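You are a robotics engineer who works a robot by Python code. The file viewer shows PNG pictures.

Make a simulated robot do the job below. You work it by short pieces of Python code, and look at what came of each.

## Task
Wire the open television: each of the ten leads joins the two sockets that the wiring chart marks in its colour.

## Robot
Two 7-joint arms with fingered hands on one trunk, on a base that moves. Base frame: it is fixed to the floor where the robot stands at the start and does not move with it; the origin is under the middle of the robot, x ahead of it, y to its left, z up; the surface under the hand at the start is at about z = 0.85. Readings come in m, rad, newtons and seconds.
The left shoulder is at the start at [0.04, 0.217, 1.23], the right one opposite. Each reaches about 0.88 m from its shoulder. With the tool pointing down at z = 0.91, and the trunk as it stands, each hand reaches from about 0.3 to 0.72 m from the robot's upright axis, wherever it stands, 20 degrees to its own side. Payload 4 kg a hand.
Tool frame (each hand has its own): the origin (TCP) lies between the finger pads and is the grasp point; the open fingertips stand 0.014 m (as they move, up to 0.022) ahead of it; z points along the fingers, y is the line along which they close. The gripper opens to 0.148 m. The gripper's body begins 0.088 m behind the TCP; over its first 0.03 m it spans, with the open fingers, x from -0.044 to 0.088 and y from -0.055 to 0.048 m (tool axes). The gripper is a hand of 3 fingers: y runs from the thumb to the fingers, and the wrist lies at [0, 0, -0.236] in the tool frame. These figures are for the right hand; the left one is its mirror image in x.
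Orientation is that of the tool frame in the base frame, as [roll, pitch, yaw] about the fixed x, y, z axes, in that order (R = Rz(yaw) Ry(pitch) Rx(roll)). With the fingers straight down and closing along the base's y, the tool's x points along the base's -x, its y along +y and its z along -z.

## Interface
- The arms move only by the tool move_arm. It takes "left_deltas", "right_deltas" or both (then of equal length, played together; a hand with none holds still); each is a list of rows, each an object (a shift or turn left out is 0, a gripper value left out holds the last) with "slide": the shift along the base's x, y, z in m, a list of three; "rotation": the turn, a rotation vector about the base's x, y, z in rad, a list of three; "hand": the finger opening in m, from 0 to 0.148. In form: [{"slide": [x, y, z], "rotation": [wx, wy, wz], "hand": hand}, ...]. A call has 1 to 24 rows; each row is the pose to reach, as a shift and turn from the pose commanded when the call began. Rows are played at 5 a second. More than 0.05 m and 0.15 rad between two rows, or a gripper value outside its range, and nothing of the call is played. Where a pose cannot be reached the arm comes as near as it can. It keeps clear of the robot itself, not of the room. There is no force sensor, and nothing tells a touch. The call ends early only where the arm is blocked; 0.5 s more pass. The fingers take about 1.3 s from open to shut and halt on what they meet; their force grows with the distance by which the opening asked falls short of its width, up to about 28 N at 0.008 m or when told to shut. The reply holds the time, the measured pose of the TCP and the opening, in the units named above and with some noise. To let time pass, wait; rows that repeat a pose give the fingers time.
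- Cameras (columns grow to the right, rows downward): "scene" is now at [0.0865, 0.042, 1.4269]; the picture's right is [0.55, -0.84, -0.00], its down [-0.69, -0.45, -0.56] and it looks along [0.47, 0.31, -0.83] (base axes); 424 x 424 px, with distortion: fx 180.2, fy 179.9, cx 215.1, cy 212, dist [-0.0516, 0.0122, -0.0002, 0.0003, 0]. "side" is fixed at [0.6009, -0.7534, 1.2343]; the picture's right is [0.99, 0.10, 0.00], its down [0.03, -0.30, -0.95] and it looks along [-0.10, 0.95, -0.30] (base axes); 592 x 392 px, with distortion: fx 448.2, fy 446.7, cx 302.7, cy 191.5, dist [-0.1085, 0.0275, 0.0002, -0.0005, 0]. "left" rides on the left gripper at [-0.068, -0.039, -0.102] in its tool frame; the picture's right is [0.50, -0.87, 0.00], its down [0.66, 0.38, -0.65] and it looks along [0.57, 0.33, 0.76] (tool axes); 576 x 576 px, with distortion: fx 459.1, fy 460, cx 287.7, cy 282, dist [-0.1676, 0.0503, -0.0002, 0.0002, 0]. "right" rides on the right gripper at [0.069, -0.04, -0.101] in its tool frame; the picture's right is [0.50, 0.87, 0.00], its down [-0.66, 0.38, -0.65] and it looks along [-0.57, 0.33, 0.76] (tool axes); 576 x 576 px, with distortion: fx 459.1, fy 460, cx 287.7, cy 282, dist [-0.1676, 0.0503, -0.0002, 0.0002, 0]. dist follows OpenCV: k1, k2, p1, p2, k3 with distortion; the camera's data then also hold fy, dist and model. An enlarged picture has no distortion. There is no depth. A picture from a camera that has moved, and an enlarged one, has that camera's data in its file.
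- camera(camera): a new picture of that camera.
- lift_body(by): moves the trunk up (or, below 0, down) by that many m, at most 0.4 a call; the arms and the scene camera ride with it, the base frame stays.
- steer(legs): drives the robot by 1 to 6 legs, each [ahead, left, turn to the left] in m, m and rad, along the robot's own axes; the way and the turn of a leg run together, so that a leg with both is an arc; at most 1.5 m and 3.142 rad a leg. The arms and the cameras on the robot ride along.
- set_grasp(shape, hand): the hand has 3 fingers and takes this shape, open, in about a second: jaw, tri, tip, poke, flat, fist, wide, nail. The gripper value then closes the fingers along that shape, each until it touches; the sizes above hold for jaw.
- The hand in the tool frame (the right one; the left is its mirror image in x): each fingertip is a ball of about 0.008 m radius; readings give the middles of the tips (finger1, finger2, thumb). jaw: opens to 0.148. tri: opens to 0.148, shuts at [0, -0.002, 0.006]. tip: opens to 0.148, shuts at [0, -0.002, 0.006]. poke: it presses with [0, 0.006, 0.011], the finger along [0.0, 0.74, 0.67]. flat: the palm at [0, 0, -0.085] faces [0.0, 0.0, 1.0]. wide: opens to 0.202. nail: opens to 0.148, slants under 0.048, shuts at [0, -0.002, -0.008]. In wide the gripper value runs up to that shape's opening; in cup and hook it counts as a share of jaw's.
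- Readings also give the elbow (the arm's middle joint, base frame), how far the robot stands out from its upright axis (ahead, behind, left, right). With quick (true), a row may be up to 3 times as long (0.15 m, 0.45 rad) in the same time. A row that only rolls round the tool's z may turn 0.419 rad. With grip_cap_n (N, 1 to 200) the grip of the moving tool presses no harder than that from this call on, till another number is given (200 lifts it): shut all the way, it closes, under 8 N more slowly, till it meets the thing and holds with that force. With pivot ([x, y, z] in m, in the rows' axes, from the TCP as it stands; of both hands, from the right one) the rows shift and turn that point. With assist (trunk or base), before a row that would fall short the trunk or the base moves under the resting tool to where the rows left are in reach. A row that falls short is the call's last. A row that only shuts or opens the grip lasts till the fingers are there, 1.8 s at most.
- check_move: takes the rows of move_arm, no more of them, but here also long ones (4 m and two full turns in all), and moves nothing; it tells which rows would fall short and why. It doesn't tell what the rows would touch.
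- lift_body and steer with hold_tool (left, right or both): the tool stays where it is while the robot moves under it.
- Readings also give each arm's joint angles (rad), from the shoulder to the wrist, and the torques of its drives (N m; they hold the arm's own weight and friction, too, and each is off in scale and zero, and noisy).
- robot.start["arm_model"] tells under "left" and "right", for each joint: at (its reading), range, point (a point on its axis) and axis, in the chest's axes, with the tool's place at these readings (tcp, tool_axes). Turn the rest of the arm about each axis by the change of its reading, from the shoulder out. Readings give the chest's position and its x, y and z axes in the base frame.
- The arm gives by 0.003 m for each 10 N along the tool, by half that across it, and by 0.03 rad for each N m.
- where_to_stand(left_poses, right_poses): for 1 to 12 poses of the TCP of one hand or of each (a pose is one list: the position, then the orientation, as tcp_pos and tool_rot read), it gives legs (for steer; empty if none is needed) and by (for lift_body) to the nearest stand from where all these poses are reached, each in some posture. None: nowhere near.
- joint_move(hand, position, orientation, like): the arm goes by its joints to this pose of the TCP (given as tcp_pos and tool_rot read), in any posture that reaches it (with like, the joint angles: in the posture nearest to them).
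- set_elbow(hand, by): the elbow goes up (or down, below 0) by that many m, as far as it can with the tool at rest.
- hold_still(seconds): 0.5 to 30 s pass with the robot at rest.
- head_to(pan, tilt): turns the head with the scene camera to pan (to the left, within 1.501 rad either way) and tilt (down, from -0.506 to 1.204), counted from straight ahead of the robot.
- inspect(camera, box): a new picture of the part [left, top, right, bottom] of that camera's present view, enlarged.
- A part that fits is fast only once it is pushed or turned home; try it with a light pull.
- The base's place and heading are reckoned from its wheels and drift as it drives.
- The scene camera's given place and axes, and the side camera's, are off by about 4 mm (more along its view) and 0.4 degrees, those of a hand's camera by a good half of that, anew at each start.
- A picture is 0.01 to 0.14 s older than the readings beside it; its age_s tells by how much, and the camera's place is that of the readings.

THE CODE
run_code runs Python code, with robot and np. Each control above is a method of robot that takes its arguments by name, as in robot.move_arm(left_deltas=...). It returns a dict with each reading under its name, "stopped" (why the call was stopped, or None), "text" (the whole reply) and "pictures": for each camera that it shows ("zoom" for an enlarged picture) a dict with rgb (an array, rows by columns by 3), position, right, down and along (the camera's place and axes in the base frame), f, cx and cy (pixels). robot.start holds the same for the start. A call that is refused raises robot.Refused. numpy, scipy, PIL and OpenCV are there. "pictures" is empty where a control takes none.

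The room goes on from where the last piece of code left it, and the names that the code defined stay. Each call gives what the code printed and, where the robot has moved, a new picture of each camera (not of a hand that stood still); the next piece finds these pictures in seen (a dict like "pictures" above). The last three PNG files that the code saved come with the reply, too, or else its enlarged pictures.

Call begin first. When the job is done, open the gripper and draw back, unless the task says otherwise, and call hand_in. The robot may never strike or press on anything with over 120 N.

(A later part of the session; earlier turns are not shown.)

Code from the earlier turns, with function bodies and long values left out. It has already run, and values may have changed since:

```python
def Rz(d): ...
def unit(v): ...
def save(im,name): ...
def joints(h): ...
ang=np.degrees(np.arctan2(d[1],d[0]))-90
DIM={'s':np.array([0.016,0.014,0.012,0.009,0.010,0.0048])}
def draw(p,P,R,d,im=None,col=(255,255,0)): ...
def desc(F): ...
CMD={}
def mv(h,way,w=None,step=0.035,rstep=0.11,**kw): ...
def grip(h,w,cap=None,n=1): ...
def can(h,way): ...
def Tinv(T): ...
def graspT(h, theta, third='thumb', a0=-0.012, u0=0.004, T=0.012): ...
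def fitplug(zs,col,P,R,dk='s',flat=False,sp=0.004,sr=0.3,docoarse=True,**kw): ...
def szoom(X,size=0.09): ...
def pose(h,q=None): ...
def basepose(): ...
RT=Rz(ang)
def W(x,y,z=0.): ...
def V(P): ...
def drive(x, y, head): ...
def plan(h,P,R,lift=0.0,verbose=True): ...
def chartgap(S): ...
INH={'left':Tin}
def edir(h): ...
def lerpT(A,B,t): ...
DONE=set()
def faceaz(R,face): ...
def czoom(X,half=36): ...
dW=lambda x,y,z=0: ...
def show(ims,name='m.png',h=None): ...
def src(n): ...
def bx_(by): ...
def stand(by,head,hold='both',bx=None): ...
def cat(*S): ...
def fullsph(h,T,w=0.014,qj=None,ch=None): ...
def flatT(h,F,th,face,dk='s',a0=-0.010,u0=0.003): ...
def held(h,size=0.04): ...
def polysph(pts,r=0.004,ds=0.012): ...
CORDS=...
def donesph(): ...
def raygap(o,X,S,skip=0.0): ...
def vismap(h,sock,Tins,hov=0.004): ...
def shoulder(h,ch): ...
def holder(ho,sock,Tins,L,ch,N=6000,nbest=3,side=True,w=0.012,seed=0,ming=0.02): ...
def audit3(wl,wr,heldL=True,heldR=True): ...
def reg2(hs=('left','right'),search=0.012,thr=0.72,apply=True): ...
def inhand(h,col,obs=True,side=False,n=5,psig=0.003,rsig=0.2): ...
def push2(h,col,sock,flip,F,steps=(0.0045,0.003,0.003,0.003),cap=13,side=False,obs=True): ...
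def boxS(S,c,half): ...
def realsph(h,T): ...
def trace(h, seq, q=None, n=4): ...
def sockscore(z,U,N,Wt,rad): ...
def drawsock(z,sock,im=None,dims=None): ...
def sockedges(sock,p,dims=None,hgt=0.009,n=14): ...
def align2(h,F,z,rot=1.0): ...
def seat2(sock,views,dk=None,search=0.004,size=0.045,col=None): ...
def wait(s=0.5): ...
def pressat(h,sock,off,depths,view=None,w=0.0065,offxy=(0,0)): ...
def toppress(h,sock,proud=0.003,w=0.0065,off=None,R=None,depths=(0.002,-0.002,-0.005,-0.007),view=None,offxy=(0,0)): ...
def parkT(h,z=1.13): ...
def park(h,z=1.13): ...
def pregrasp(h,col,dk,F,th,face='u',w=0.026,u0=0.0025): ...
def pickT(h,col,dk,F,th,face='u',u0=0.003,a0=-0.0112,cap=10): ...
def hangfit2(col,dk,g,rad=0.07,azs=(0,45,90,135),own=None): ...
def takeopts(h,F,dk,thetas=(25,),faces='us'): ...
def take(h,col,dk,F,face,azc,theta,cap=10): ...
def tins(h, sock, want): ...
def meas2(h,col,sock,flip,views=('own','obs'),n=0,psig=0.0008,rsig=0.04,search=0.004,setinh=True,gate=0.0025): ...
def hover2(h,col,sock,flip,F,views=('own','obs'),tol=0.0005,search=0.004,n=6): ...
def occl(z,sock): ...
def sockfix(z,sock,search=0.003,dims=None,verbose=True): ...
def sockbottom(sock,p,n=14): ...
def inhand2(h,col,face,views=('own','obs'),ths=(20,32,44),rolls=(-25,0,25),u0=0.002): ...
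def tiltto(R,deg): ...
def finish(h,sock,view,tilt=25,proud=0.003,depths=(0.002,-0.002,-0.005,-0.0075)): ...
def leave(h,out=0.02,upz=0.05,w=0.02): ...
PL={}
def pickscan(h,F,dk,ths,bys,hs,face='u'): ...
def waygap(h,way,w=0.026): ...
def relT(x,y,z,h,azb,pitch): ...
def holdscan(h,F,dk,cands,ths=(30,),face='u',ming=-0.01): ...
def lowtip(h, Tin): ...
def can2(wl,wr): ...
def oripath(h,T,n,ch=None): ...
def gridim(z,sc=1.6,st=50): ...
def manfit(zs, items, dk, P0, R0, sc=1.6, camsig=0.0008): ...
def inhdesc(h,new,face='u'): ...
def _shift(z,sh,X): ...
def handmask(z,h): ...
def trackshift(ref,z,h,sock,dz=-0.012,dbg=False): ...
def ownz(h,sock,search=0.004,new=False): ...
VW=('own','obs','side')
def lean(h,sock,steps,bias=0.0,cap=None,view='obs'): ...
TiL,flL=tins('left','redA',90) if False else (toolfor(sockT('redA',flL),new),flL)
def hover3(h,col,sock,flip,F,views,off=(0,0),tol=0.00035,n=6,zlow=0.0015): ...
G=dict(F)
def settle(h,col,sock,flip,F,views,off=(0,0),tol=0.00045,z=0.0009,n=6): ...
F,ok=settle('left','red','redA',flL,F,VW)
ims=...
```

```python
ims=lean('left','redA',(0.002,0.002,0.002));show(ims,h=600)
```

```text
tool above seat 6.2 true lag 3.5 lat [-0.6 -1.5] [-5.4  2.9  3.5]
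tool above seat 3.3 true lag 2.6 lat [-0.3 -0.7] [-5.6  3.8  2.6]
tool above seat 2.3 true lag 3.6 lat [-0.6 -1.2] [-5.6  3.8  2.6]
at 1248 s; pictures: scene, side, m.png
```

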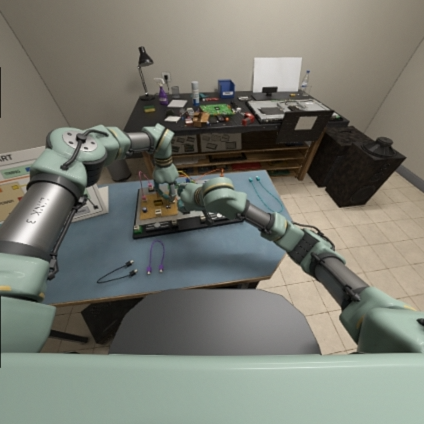

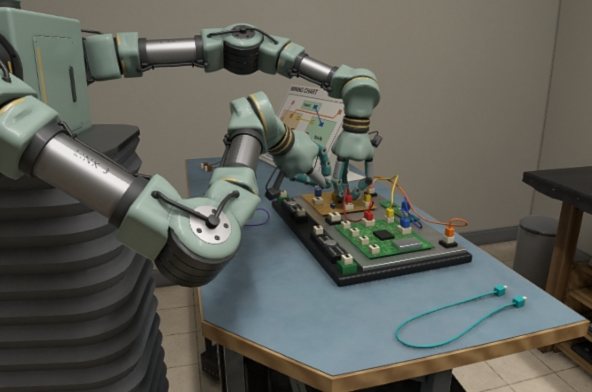

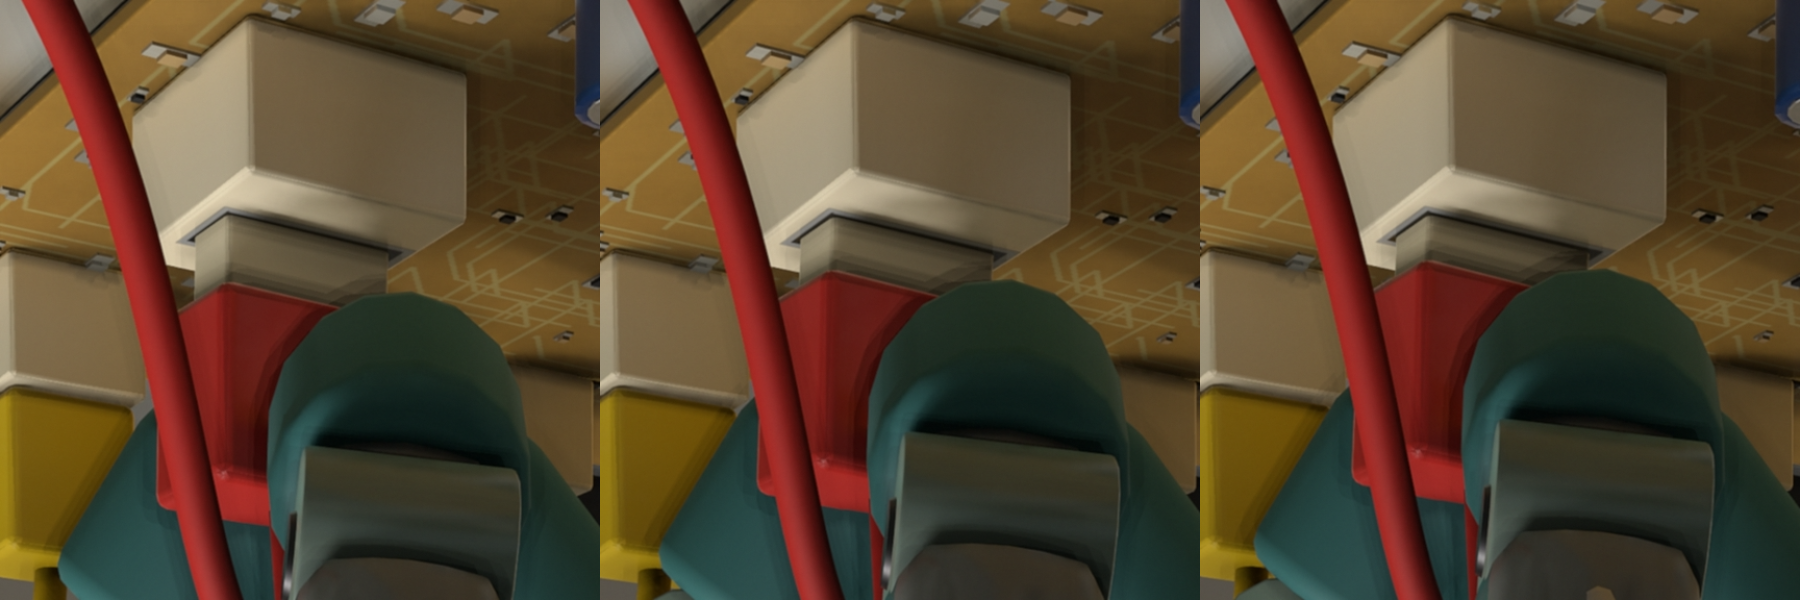

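```python
ims=lean('left','redA',(0.002,0.002,0.002));show(ims,h=600)
```

```text
tool above seat 0.8 true lag 4.1 lat [-0.2 -1.3] [-5.6  3.8  2.6]
tool above seat -2.0 true lag 3.3 lat [-0.4 -1.8] [-5.6  3.8  2.6]
tool above seat -2.6 true lag 4.7 lat [-1.1 -0.9] [-5.6  3.8  2.6]
at 1252 s; pictures: scene, left, side, m.png
```

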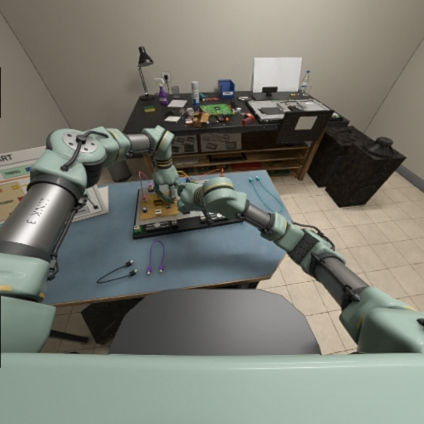

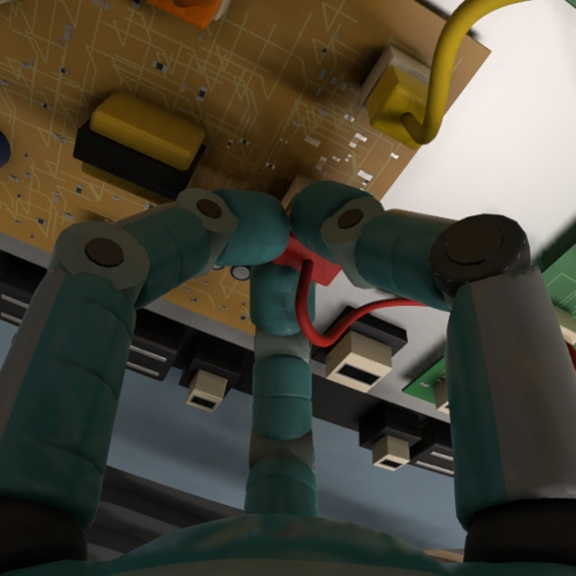

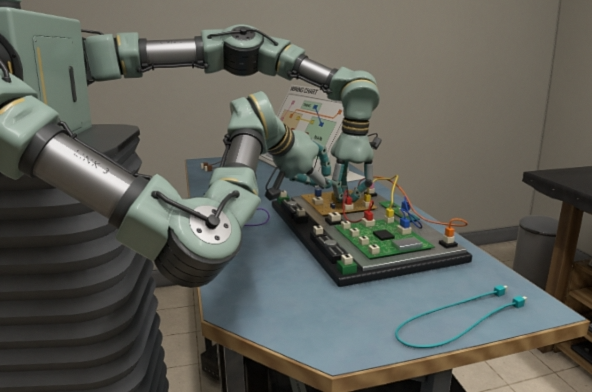

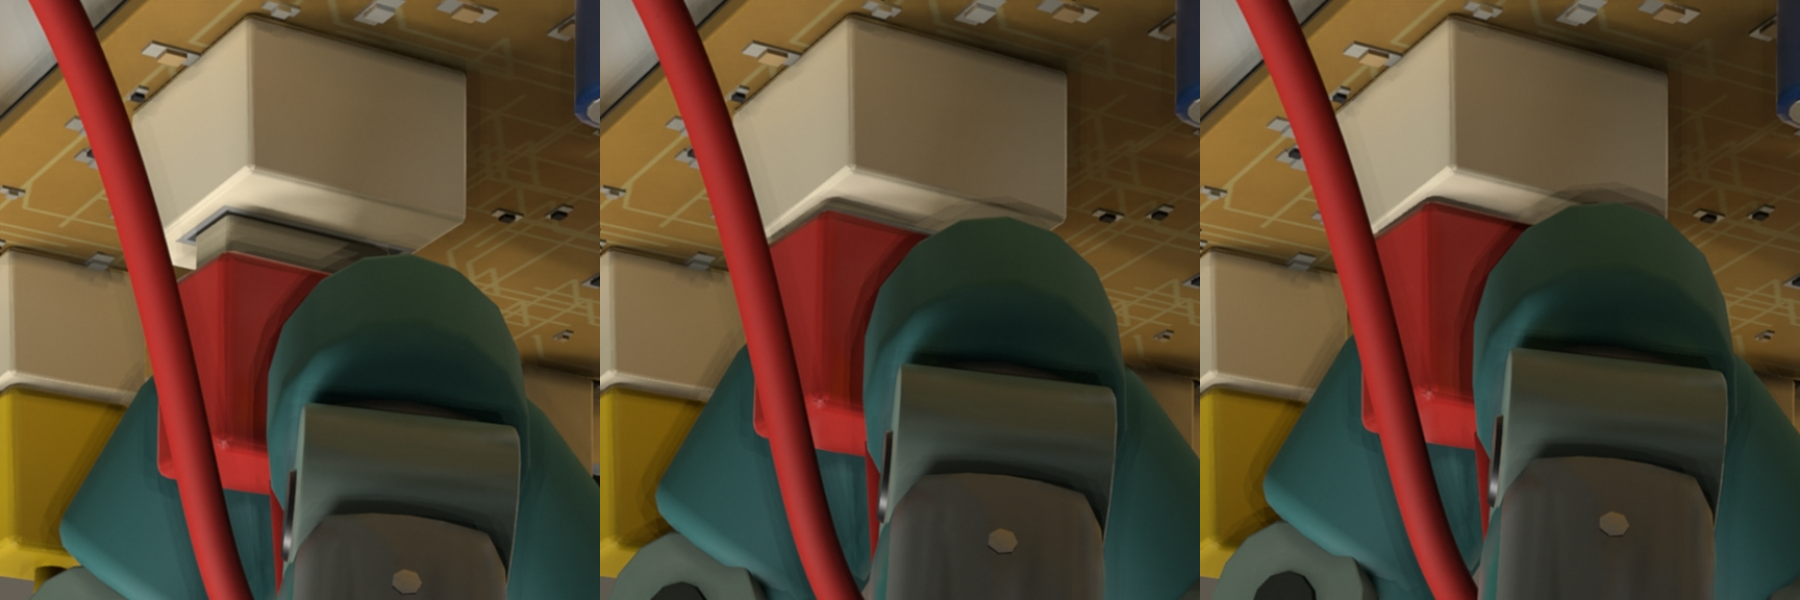

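```python
lean('left','redA',(0.0015,))
def unload(h):
    d=pose(h)[0]-CMD[h][0];mv(h,[(CMD[h][0]+d*[0.5,0.5,0.9],CMD[h][1])],step=0.003,verbose=False,blend=0);wait(0.5)
def letgo2(h,w=0.023,upz=0.055,out=0.02):
    unload(h);grip(h,w,cap=10);wait(0.9)
    P0,R0=CMD[h];e=unit((R0@edir(h))*[1,1,0]);mv(h,[(P0+e*0.002+[0,0,0.02],R0),(P0+e*out*0.4+[0,0,0.036],R0),(P0+e*out+[0,0,upz],R0)],step=0.01,verbose=False);wait(0.5)
letgo2('left');DONE.add('redA');S=seat2('redA',['right','left','side']);show(S['ims'],h=520)
```

```text
left at [0.6023 0.2347 0.9132] err mm [-0.7 -1.4  6. ] deg [ 0.1 -0.3  0.3] w 0.0116
tool above seat -2.8 true lag 6.0 lat [-1.2 -1. ] [-5.6  3.8  2.6]
seat redA [-0.6 -0.1 -0.1] tilt [1.6 4.4 2. ] inl 83/186 [[-0.2, 0.6], [0.5, -0.2], [-0.8, 0.0]]
at 1260 s; pictures: scene, left, side, m.png
```

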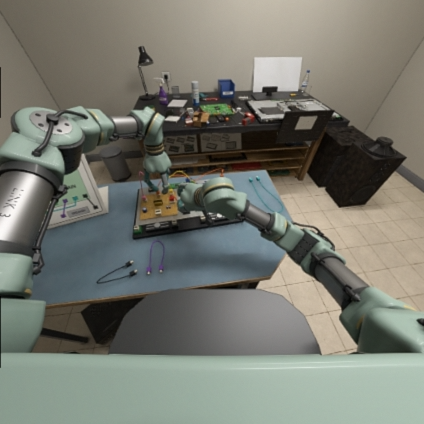

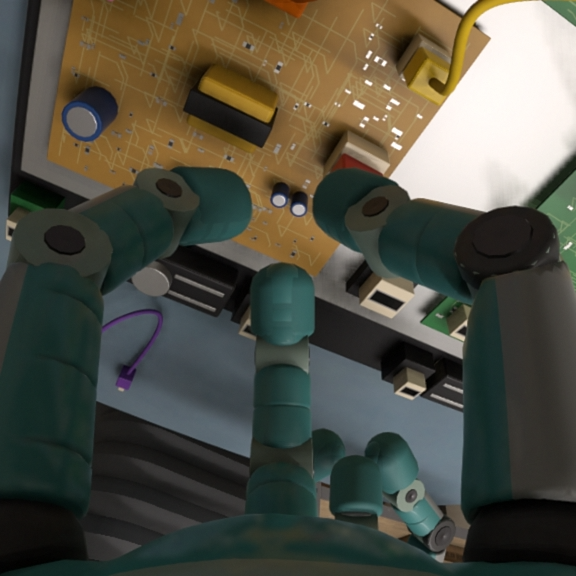

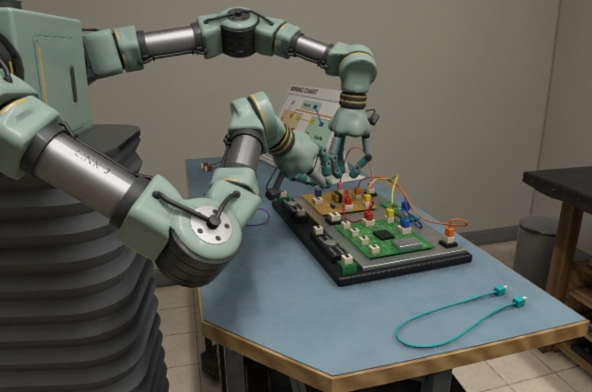

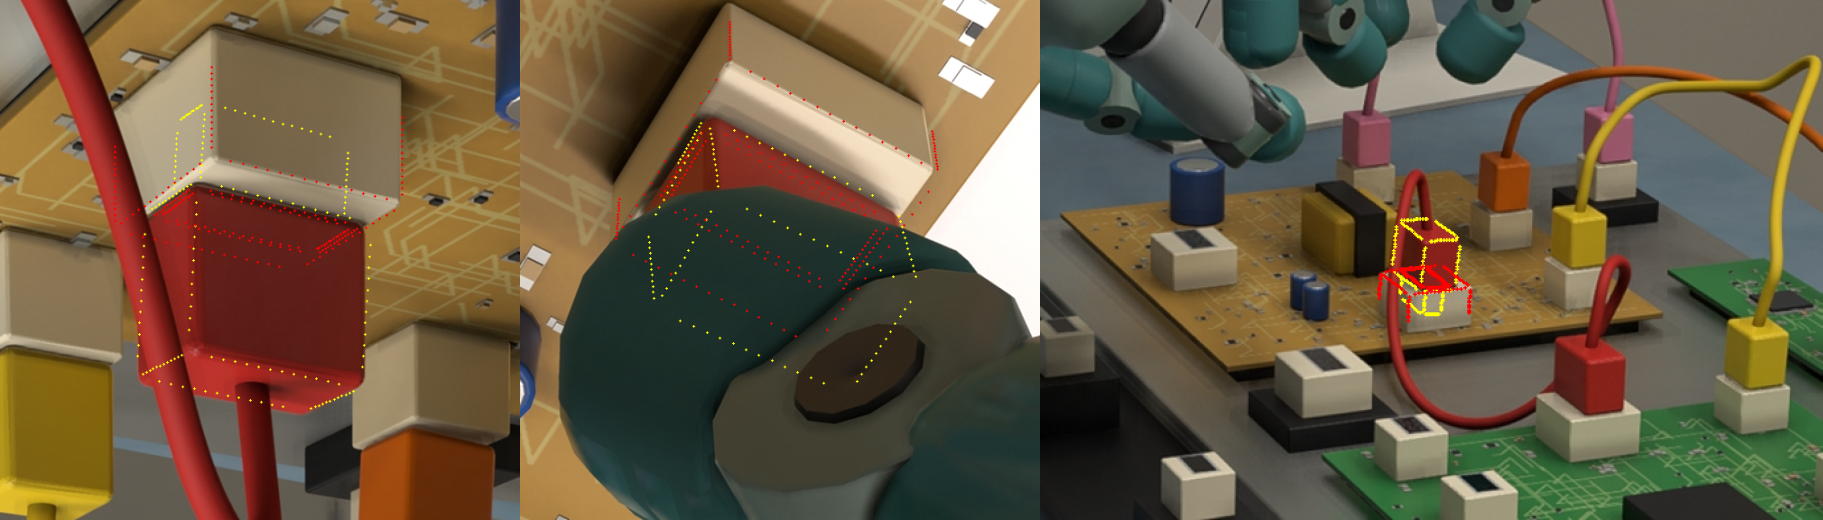

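```python
T=(CMD['right'][0]+dW(-0.05,-0.05,0.07),CMD['right'][1]);print(can('right',[T]));mv('right',[T])
T=(CMD['left'][0]+dW(-0.08,0.03,0.06),CMD['left'][1]);print(can('left',[T]));mv('left',[T])
print(park('right'),park('left'));wait(0.5)
zc=czoom(W(0.62,-0.09,0.9),24);zs_=szoom(W(0.62,-0.09,0.91),0.08)
save(gridim(zc,2.0),'a.png');save(gridim(zs_,1.5),'b.png')
```

```text
(True, 'every row is in reach')
right at [0.5251 0.0793 1.0494] err mm [ 1.3 -0.8 -1. ] deg [-0.1 -0.1 -0.2] w 0.0116
(True, 'every row is in reach')
left at [0.5103 0.2473 1.0247] err mm [-0.1 -0.5 -2.9] deg [ 0.  -0.1  0. ] w 0.0226
True True
at 1271 s; pictures: scene, right, left, side, a.png, b.png
```

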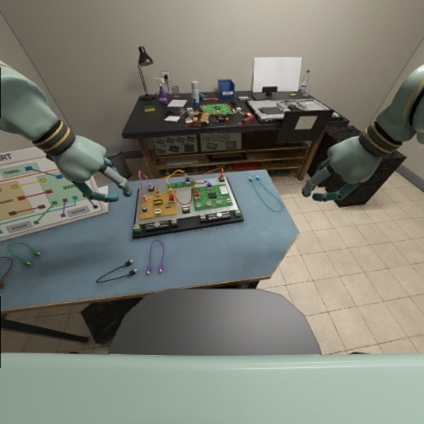

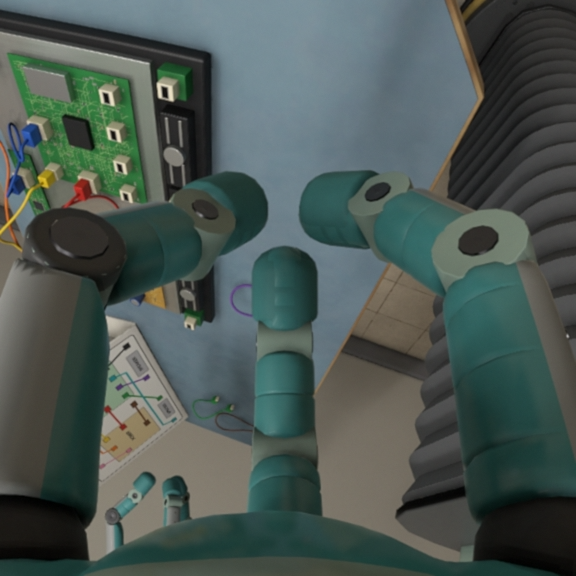

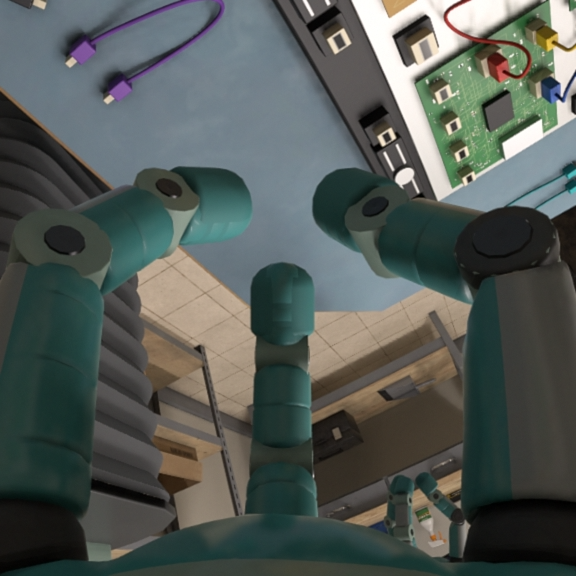

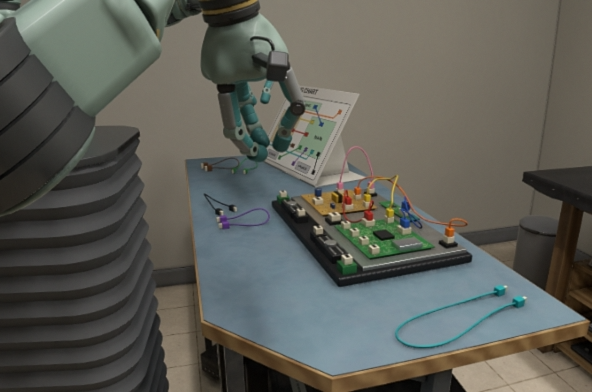

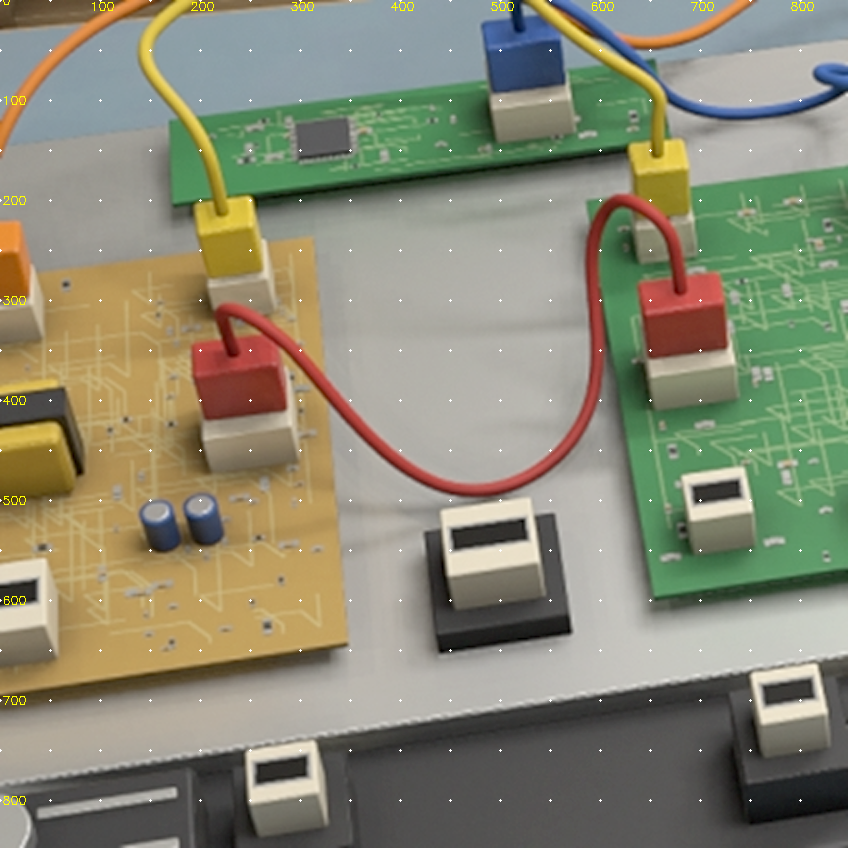

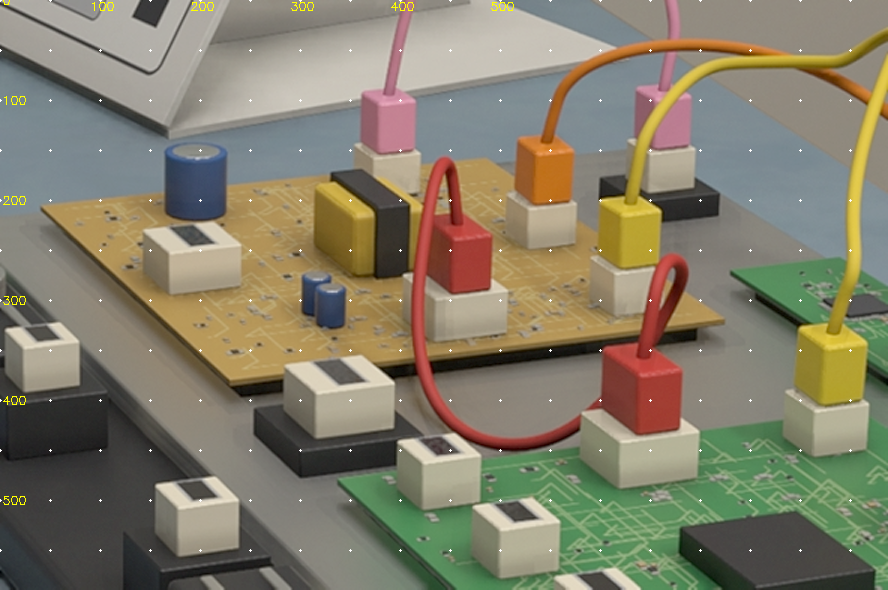

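```python
CORDS['red']=polysph([(.643,-.047,.915),(.638,-.05,.932),(.625,-.065,.92),(.617,-.085,.895),(.625,-.105,.882),(.645,-.13,.895),(.655,-.145,.93),(.644,-.153,.92)])
print({k:(V(v['P']) if isinstance(v,dict) else v) for k,v in PL.items()})
```

```text
# lib3
# lib4
# lib4
{'red1': array([0.4046, 0.6802, 0.859 ]), 'red2': array([0.3928, 0.643 , 0.8587]), 'brown1': array([0.3858, 0.566 , 0.8582]), 'brown2': array([0.3927, 0.5237, 0.8601]), 'green1': array([0.4699, 0.4689, 0.8563]), 'green2': array([0.5062, 0.4517, 0.8551])}
at 1271 s; pictures: none, as the robot has not moved
```

```python
for k in ('brown1','brown2'):
    print(k,desc(PL[k]) if 'inl' in PL[k] else '',faceaz(PL[k]['R'],'u'),V(PL[k]['R'][:,0]))
    pickscan('left',PL[k],'l',(32,38,45),(0.45,0.55,0.65),(-45,-30,-15))
    pickscan('right',PL[k],'l',(32,38,45),(0.45,0.55,0.65),(30,45,60))
```

```text
brown1 P [0.1144 0.6754 0.8582] az -143.8 el -0.6 u [-0.003 -0.014  1.   ] inl 90/274 med 0.271 -125.5453180921119 [-0.9798 -0.1998 -0.0104]
left 32 hand-chart 0.017 (0.45,-45: m0.32 ch-0.028 y0.87) (0.45,-30: m0.45 ch-0.032 y0.88) (0.45,-15: m0.53 ch-0.040 y0.88) (0.55,-45: m0.41 ch-0.006 y0.90) (0.55,-30: m0.57 ch-0.010 y0.91) (0.55,-15: m0.61 ch-0.024 y0.91) (0.65,-45: m0.60 ch-0.009 y0.92) (0.65,-30: m0.69 ch-0.008 y0.93) (0.65,-15: m0.68 ch-0.015 y0.92)
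left 38 hand-chart 0.041 (0.45,-45: m0.32 ch0.001 y0.89) (0.45,-30: m0.45 ch-0.001 y0.89) (0.45,-15: m0.54 ch-0.010 y0.89) (0.55,-45: m0.40 ch0.016 y0.91) (0.55,-30: m0.57 ch0.016 y0.92) (0.55,-15: m0.61 ch0.008 y0.92) (0.65,-45: m0.59 ch0.012 y0.93) (0.65,-30: m0.68 ch0.013 y0.94) (0.65,-15: m0.68 ch0.016 y0.93)
left 45 hand-chart 0.069 (0.45,-45: m0.32 ch0.038 y0.90) (0.45,-30: m0.45 ch0.037 y0.90) (0.45,-15: m0.54 ch0.028 y0.90) (0.55,-45: m0.40 ch0.041 y0.92) (0.55,-30: m0.56 ch0.042 y0.93) (0.55,-15: m0.61 ch0.045 y0.92) (0.65,-45: m0.56 ch0.038 y0.93) (0.65,-30: m0.66 ch0.040 y0.94) (0.65,-15: m0.67 ch0.043 y0.94)
right 32 hand-chart 0.017 (0.55,60: m0.16 ch0.002 y0.67) (0.65,60: m0.22 ch0.001 y0.66)
right 38 hand-chart 0.041 (0.45,60: m0.21 ch0.025 y0.67) (0.55,45: m0.20 ch0.022 y0.66) (0.55,60: m0.28 ch0.022 y0.66) (0.65,30: m0.16 ch0.021 y0.66) (0.65,45: m0.26 ch0.021 y0.66) (0.65,60: m0.35 ch0.021 y0.66)
right 45 hand-chart 0.069 (0.45,30: m0.21 ch0.051 y0.67) (0.45,45: m0.29 ch0.048 y0.67) (0.45,60: m0.36 ch0.047 y0.66) (0.55,30: m0.25 ch0.047 y0.66) (0.55,45: m0.35 ch0.046 y0.66) (0.55,60: m0.42 ch0.047 y0.66) (0.65,30: m0.30 ch0.046 y0.66) (0.65,45: m0.41 ch0.045 y0.66) (0.65,60: m0.31 ch0.047 y0.66)
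brown2 P [0.1383 0.6399 0.8601] az -143.8 el -1.0 u [-0.009 -0.017  1.   ] inl 117/287 med 0.221 -142.75679188797415 [-0.9798 -0.1993 -0.017 ]
left 32 hand-chart 0.019 (0.45,-45: m0.35 ch-0.020 y0.84) (0.45,-30: m0.51 ch-0.024 y0.85) (0.45,-15: m0.57 ch-0.035 y0.85) (0.55,-45: m0.49 ch-0.004 y0.87) (0.55,-30: m0.63 ch-0.006 y0.88) (0.55,-15: m0.64 ch-0.021 y0.87) (0.65,-45: m0.68 ch-0.008 y0.89) (0.65,-30: m0.73 ch-0.007 y0.90) (0.65,-15: m0.58 ch-0.018 y0.89)
left 38 hand-chart 0.042 (0.45,-45: m0.33 ch0.011 y0.85) (0.45,-30: m0.51 ch0.007 y0.86) (0.45,-15: m0.57 ch-0.003 y0.86) (0.55,-45: m0.49 ch0.016 y0.87) (0.55,-30: m0.62 ch0.017 y0.88) (0.55,-15: m0.64 ch0.011 y0.88) (0.65,-45: m0.68 ch0.013 y0.89) (0.65,-30: m0.71 ch0.014 y0.90) (0.65,-15: m0.61 ch0.017 y0.89)
left 45 hand-chart 0.070 (0.45,-45: m0.34 ch0.046 y0.87) (0.45,-30: m0.51 ch0.046 y0.87) (0.45,-15: m0.57 ch0.035 y0.87) (0.55,-45: m0.49 ch0.042 y0.88) (0.55,-30: m0.61 ch0.043 y0.89) (0.55,-15: m0.63 ch0.046 y0.88) (0.65,-45: m0.66 ch0.040 y0.89) (0.65,-30: m0.69 ch0.041 y0.90) (0.65,-15: m0.63 ch0.045 y0.90)
right 32 hand-chart 0.019 (0.55,60: m0.16 ch0.002 y0.62) (0.65,60: m0.23 ch0.004 y0.62)
right 38 hand-chart 0.042 (0.45,60: m0.21 ch0.022 y0.62) (0.55,45: m0.20 ch0.023 y0.62) (0.55,60: m0.29 ch0.022 y0.62) (0.65,30: m0.16 ch0.022 y0.62) (0.65,45: m0.26 ch0.022 y0.62) (0.65,60: m0.34 ch0.024 y0.62)
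right 45 hand-chart 0.070 (0.45,30: m0.20 ch0.049 y0.62) (0.45,45: m0.29 ch0.049 y0.62) (0.45,60: m0.36 ch0.048 y0.62) (0.55,30: m0.25 ch0.048 y0.62) (0.55,45: m0.35 ch0.047 y0.62) (0.55,60: m0.39 ch0.047 y0.62) (0.65,30: m0.30 ch0.047 y0.61) (0.65,45: m0.41 ch0.047 y0.61)
at 1271 s; pictures: none, as the robot has not moved
```

```python
def drivegap(by,hd,n=8):
    P,a=basepose();b0=V(np.r_[P,0]);g=[]
    S=cat(fullsph('left',CMD['left']),fullsph('right',CMD['right']))
    seq=[(b0[:2],a-ang+(hd-(a-ang))*t) for t in np.linspace(0,1,5)]+[(b0[:2]+(np.array([bx_(by),by])-b0[:2])*t,hd) for t in np.linspace(0,1,n)]
    for b,h_ in seq:
        C=(S[0]-np.r_[P,0])@Rz(h_+ang-a).T+W(b[0],b[1],0);g.append(chartgap((C,S[1])))
    return round(min(g),3)
print(drivegap(0.55,-30))
if drivegap(0.55,-30)>0.04:
    drive(bx_(0.55),0.55,-30);wait(0.5)
    P=PL['brown1']['P'];zs=[szoom(P,0.05),czoom(P,30)]
    F=fitplug(zs,'brown',P,PL['brown1']['R'],'l',flat=True,sp=0.006,sr=0.15);print(desc(F),V(F['P']))
    show([draw(z,F['P']+o,F['R'],DIM['l']) for z,o in zip(zs,F['off'])],h=500)
```

```text
0.16
base [0.0322 0.5585 0.    ] -28.021350699806437 None
P [0.1135 0.6819 0.8587] az -142.6 el 2.0 u [0.044 0.001 0.999] inl 94/267 med 0.251 [0.3877 0.5723 0.8587]
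at 1276 s; pictures: scene, right, left, side, m.png
```

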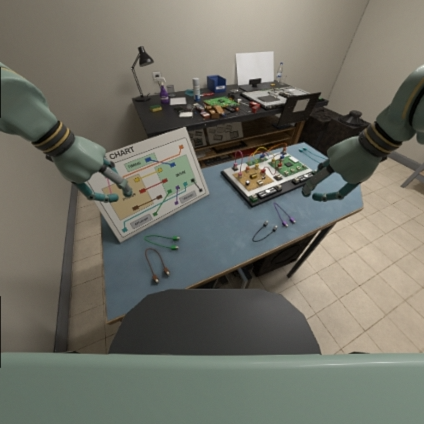

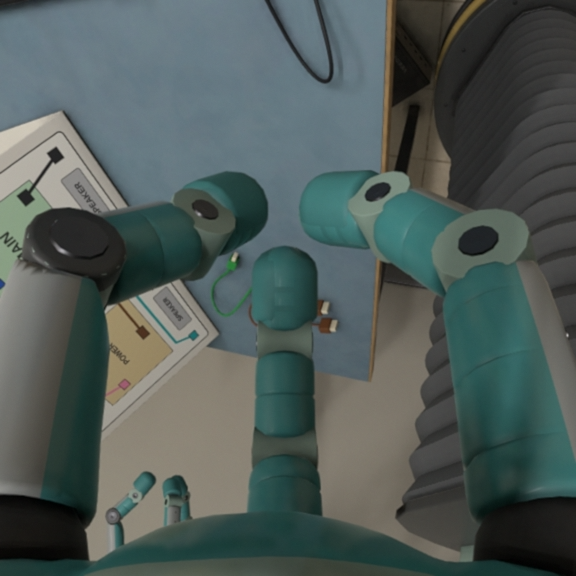

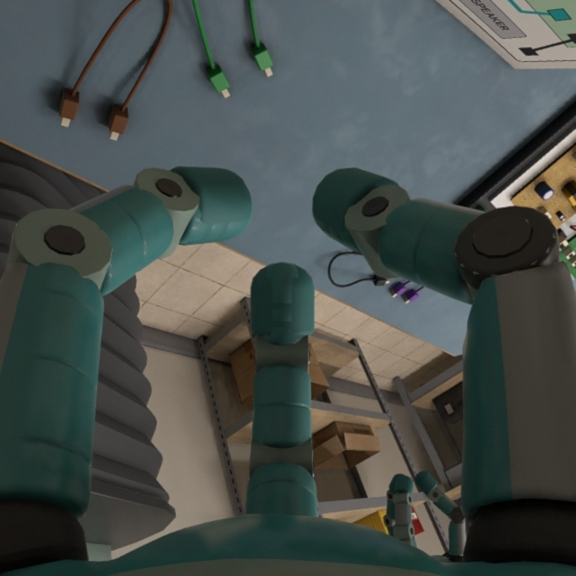

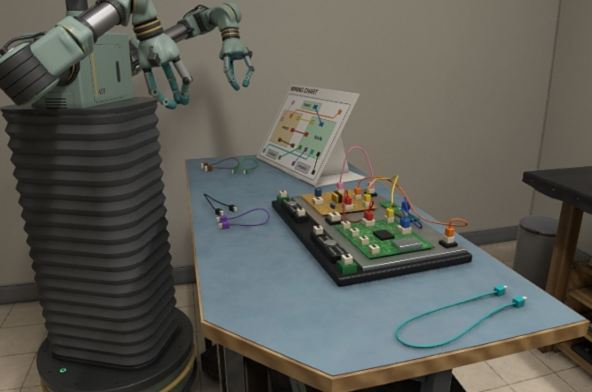

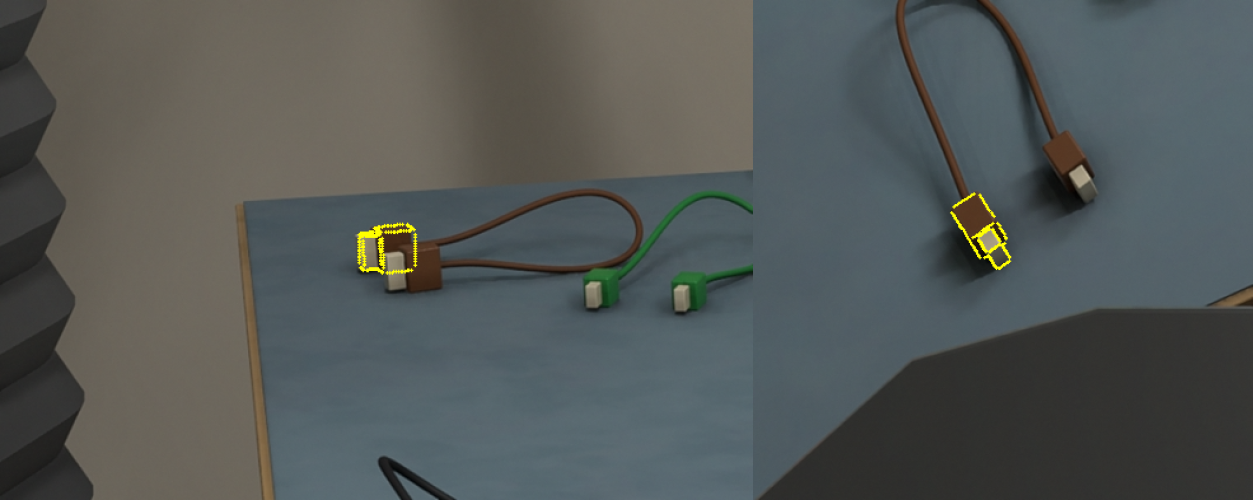

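```python
F['P'][2]=0.86;T=flatT('left',F,41,'u','l',u0=0.003);a=unit(F['R'][:,0]*[1,1,0]);Tp=(T[0]+[0,0,0.088]-0.012*a,T[1])
way,q1=plan('left',*Tp);g=waygap('left',way+[(Tp[0]-[0,0,0.06],Tp[1]),T])
if g.min()>0.02:
    F=pregrasp('left','brown','l',F,41);show(F['ims'],h=500)
```

```text
chart 0.025 table 0.050 other 0.368 [ 1.58  0.82 -2.26  1.76 -1.04  1.26  1.79]
P [0.1155 0.6812 0.8589] az -142.7 el -1.3 u [-0.007 -0.027  1.   ] inl 51/58 med 0.068 [0.3893 0.5708 0.8589] [ 1.628  0.874 -2.203  1.801 -1.091  1.346  1.826]
at 1282 s; pictures: scene, left, side, m.png
```

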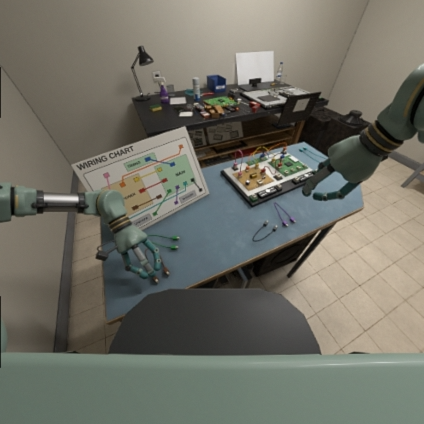

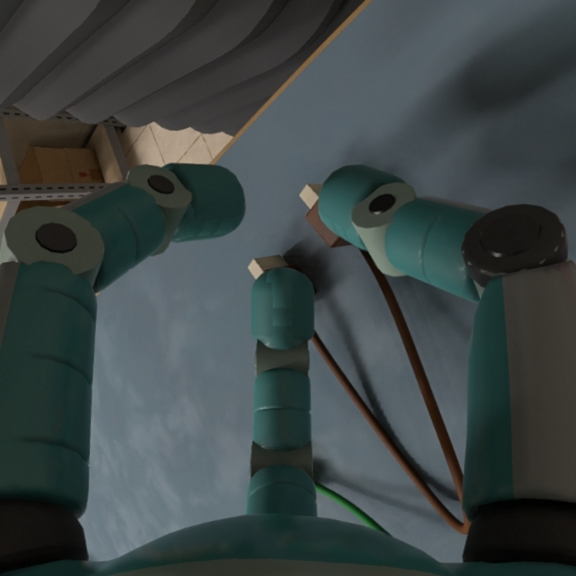

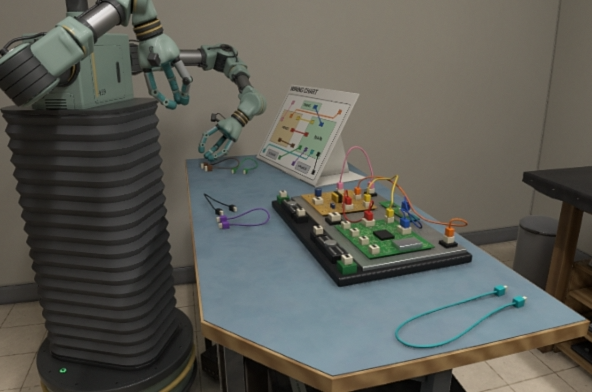

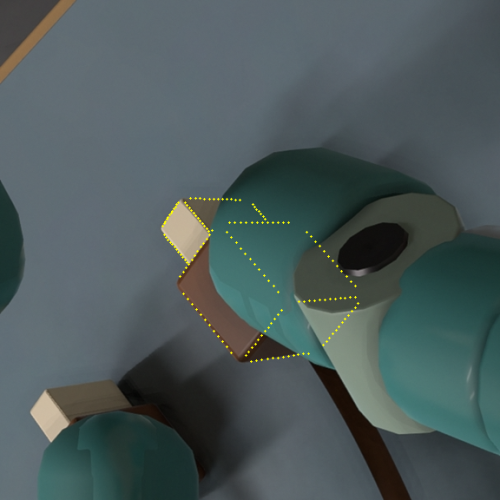

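```python
F=pickT('left','brown','l',F,41,u0=0.003,cap=8);print(F['ok']);show(F['ims'][-2:],h=500)
```

```text
P [0.1149 0.6815 0.8588] az -143.4 el -0.7 u [-0.005 -0.013  1.   ] inl 84/91 med 0.042 [ -1.9  -3.7 -17.1]
P [0.1165 0.6825 0.8586] az -143.4 el -0.7 u [-0.006 -0.012  1.   ] inl 95/102 med 0.033 [-3.5 -2.3 -8.8]
P [0.116  0.6807 0.8591] az -143.5 el -0.6 u [-0.002 -0.015  1.   ] inl 89/102 med 0.030 [-0.2 -2.9 -3.7]
  err [-1.4 -0.9 -0.2]
P [0.1165 0.6814 0.8593] az -143.6 el -0.6 u [-0.002 -0.014  1.   ] inl 87/97 med 0.034 [-1.4 -0.9 -0.2]
  err [2.5 1.5 1.8]
P [0.1153 0.6817 0.8592] az -143.1 el -0.6 u [-0.001 -0.016  1.   ] inl 89/104 med 0.032 [2.5 1.5 1.8]
[ -7.6   5.2   4.   10.8   7.2   4.5   0.6 -14.    4.6] 0.013
True
at 1294 s; pictures: scene, left, side, m.png
```

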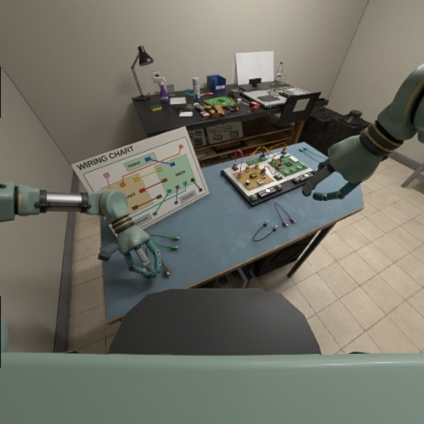

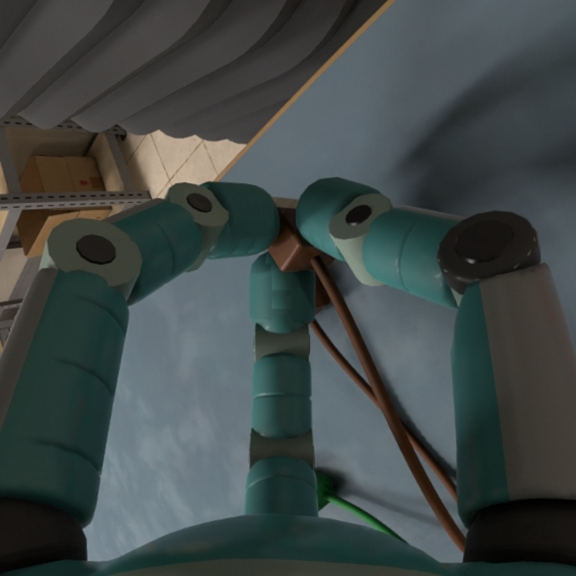

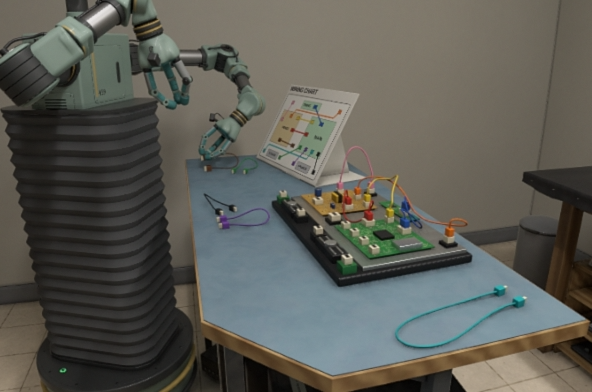

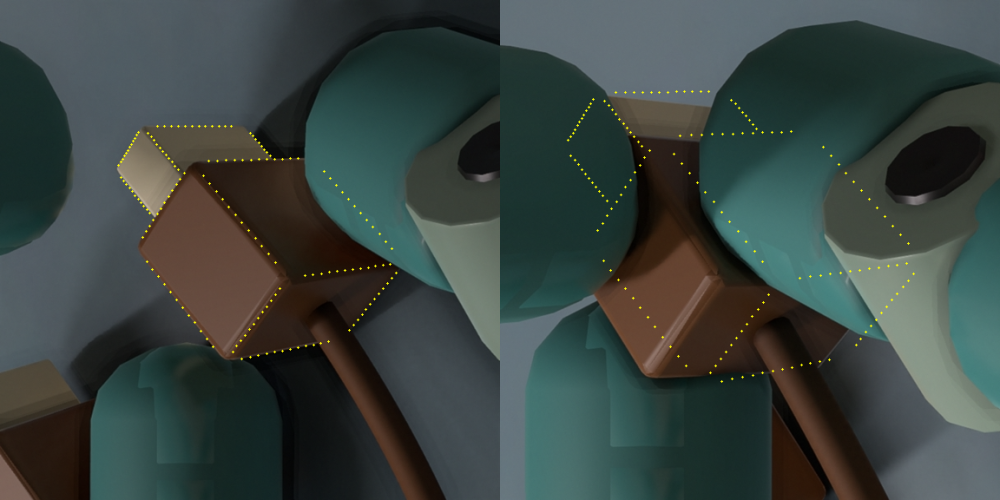

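```python
INH['left']=Tinv(graspT('left',32,'f1',-0.0112,0.004,0.0118))
T1=(CMD['left'][0]+dW(0.02,-0.01,0.12),CMD['left'][1]);T2=(CMD['left'][0]+dW(0.02,-0.02,0.26),CMD['left'][1])
Th=relT(0.42,0.10,1.25,'left',62,5)
way=[T1,T2]+[lerpT(T2,Th,t) for t in (0.33,0.66,1)]
ok=can('left',way);print(ok);g=waygap('left',way,0.012)
if ok[0] and g.min()>0.02:
    mv('left',way[:2],step=0.02);wait(1);a=szoom(CMD['left'][0]-[0,0,0.12],0.2)['rgb']
    mv('left',way[2:],step=0.02,rstep=0.07);wait(1.5)
    show([a,szoom(CMD['left'][0]-[0,0,0.12],0.2)['rgb'],held('left')],h=400);print(joints('left'))
```

```text
(True, 'every row is in reach')
chart 0.062 table 0.152 other 0.295 [ 1.9   0.82 -1.93  1.57 -0.33  1.63  2.04]
left at [0.152  0.6773 1.1614] err mm [ 0.1 -0.1 -1.3] deg [ 0.1  0.2 -0.1] w 0.0138
left at [0.2217 0.5957 1.2497] err mm [ 0.3  0.3 -0.3] deg [-0.1  0.2  0.3] w 0.0137
[ 1.89   0.838 -1.906  1.593 -0.33   1.595  2.065]
at 1304 s; pictures: scene, left, side, m.png
```

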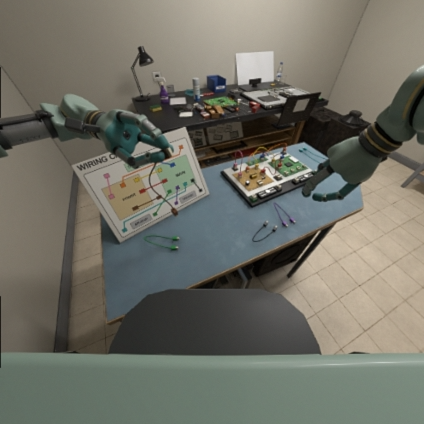

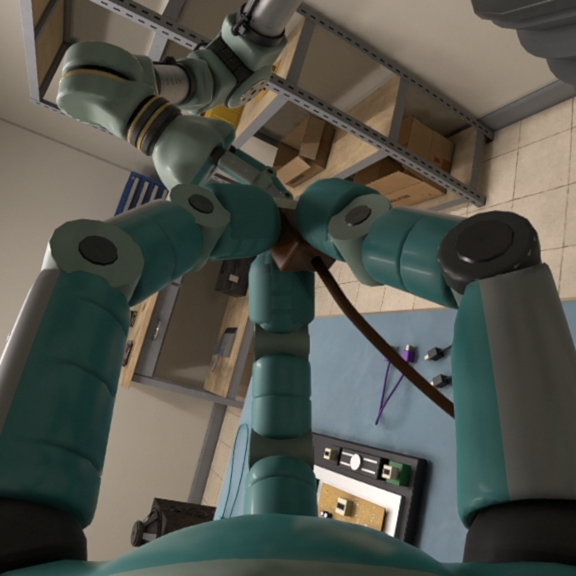

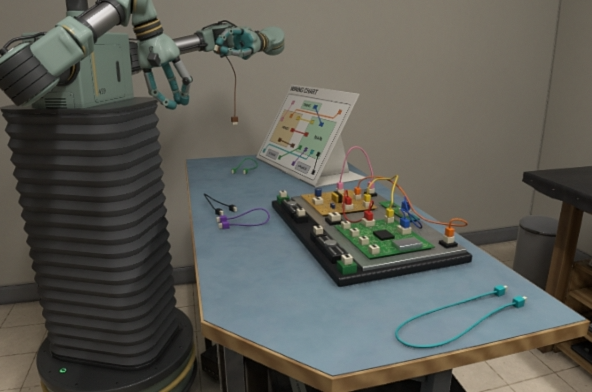

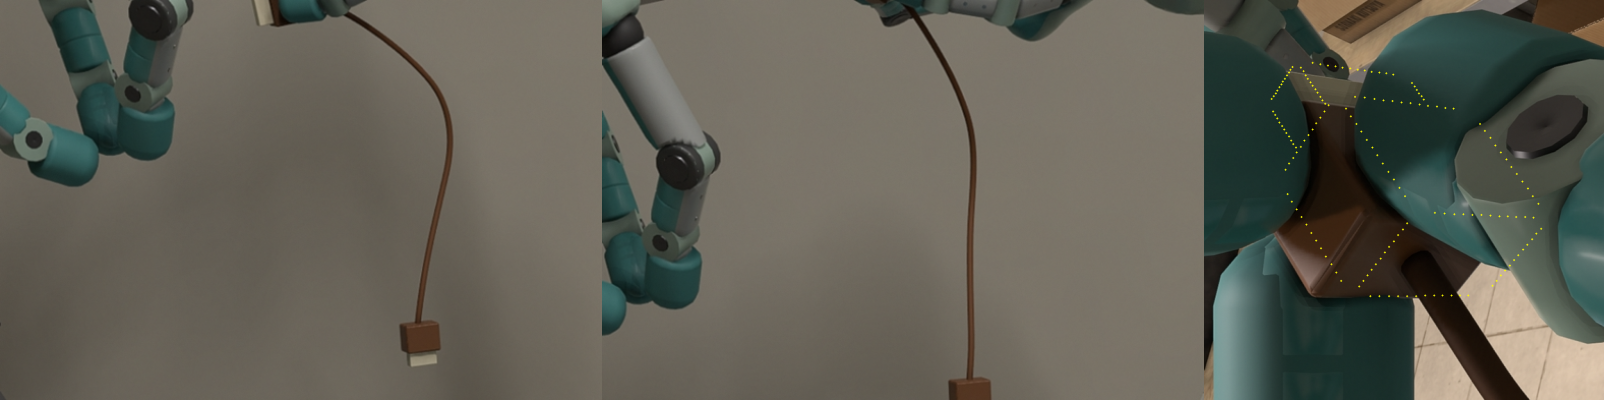

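```python
stand(-0.05,0,hold=None);wait(2.5);reg2(search=0.02)
g=CMD['left'][0]-0.04*CMD['left'][1][:,2]*[1,1,0]-[0,0,0.225]
F=hangfit2('brown','l',g)
takeopts('right',F,'l',thetas=(22,26,30,34),faces='u');show(F['ims']+[held('left')],h=400)
```

```text
base [-0.0069 -0.0448  0.    ] 0.1 None 
reg2 ['l:blackA', 'l:tealA', 'l:purpleA', 'r:purpleB', 'r:purpleA', 'r:greenA', 'r:brownB', 'r:greenB', 'r:brownA'] shift [-0.9 -1.8] yaw -0.15 res 0.6
not located
Traceback (most recent call last):
  File "code313", line 4, in <module>
    takeopts('right',F,'l',thetas=(22,26,30,34),faces='u');show(F['ims']+[held('left')],h=400)
    ~~~~~~~~^^^^^^^^^^^^^^^^^^^^^^^^^^^^^^^^^^^^^^^^^^^^^^
  File "code194", line 11, in takeopts
    a0=F['P']-0.05*F['R'][:,0];b0=Pp-0.05*Rp[:,0]-[0,0,0.02];cord=(np.array([a0+(b0-a0)*t for t in np.linspace(0.1,1,25)]),np.full(25,0.002))
       ~^^^^^
TypeError: 'NoneType' object is not subscriptable
at 1315 s; pictures: scene, right, left, side, 2530_zoom.png, 2532_zoom.png
```

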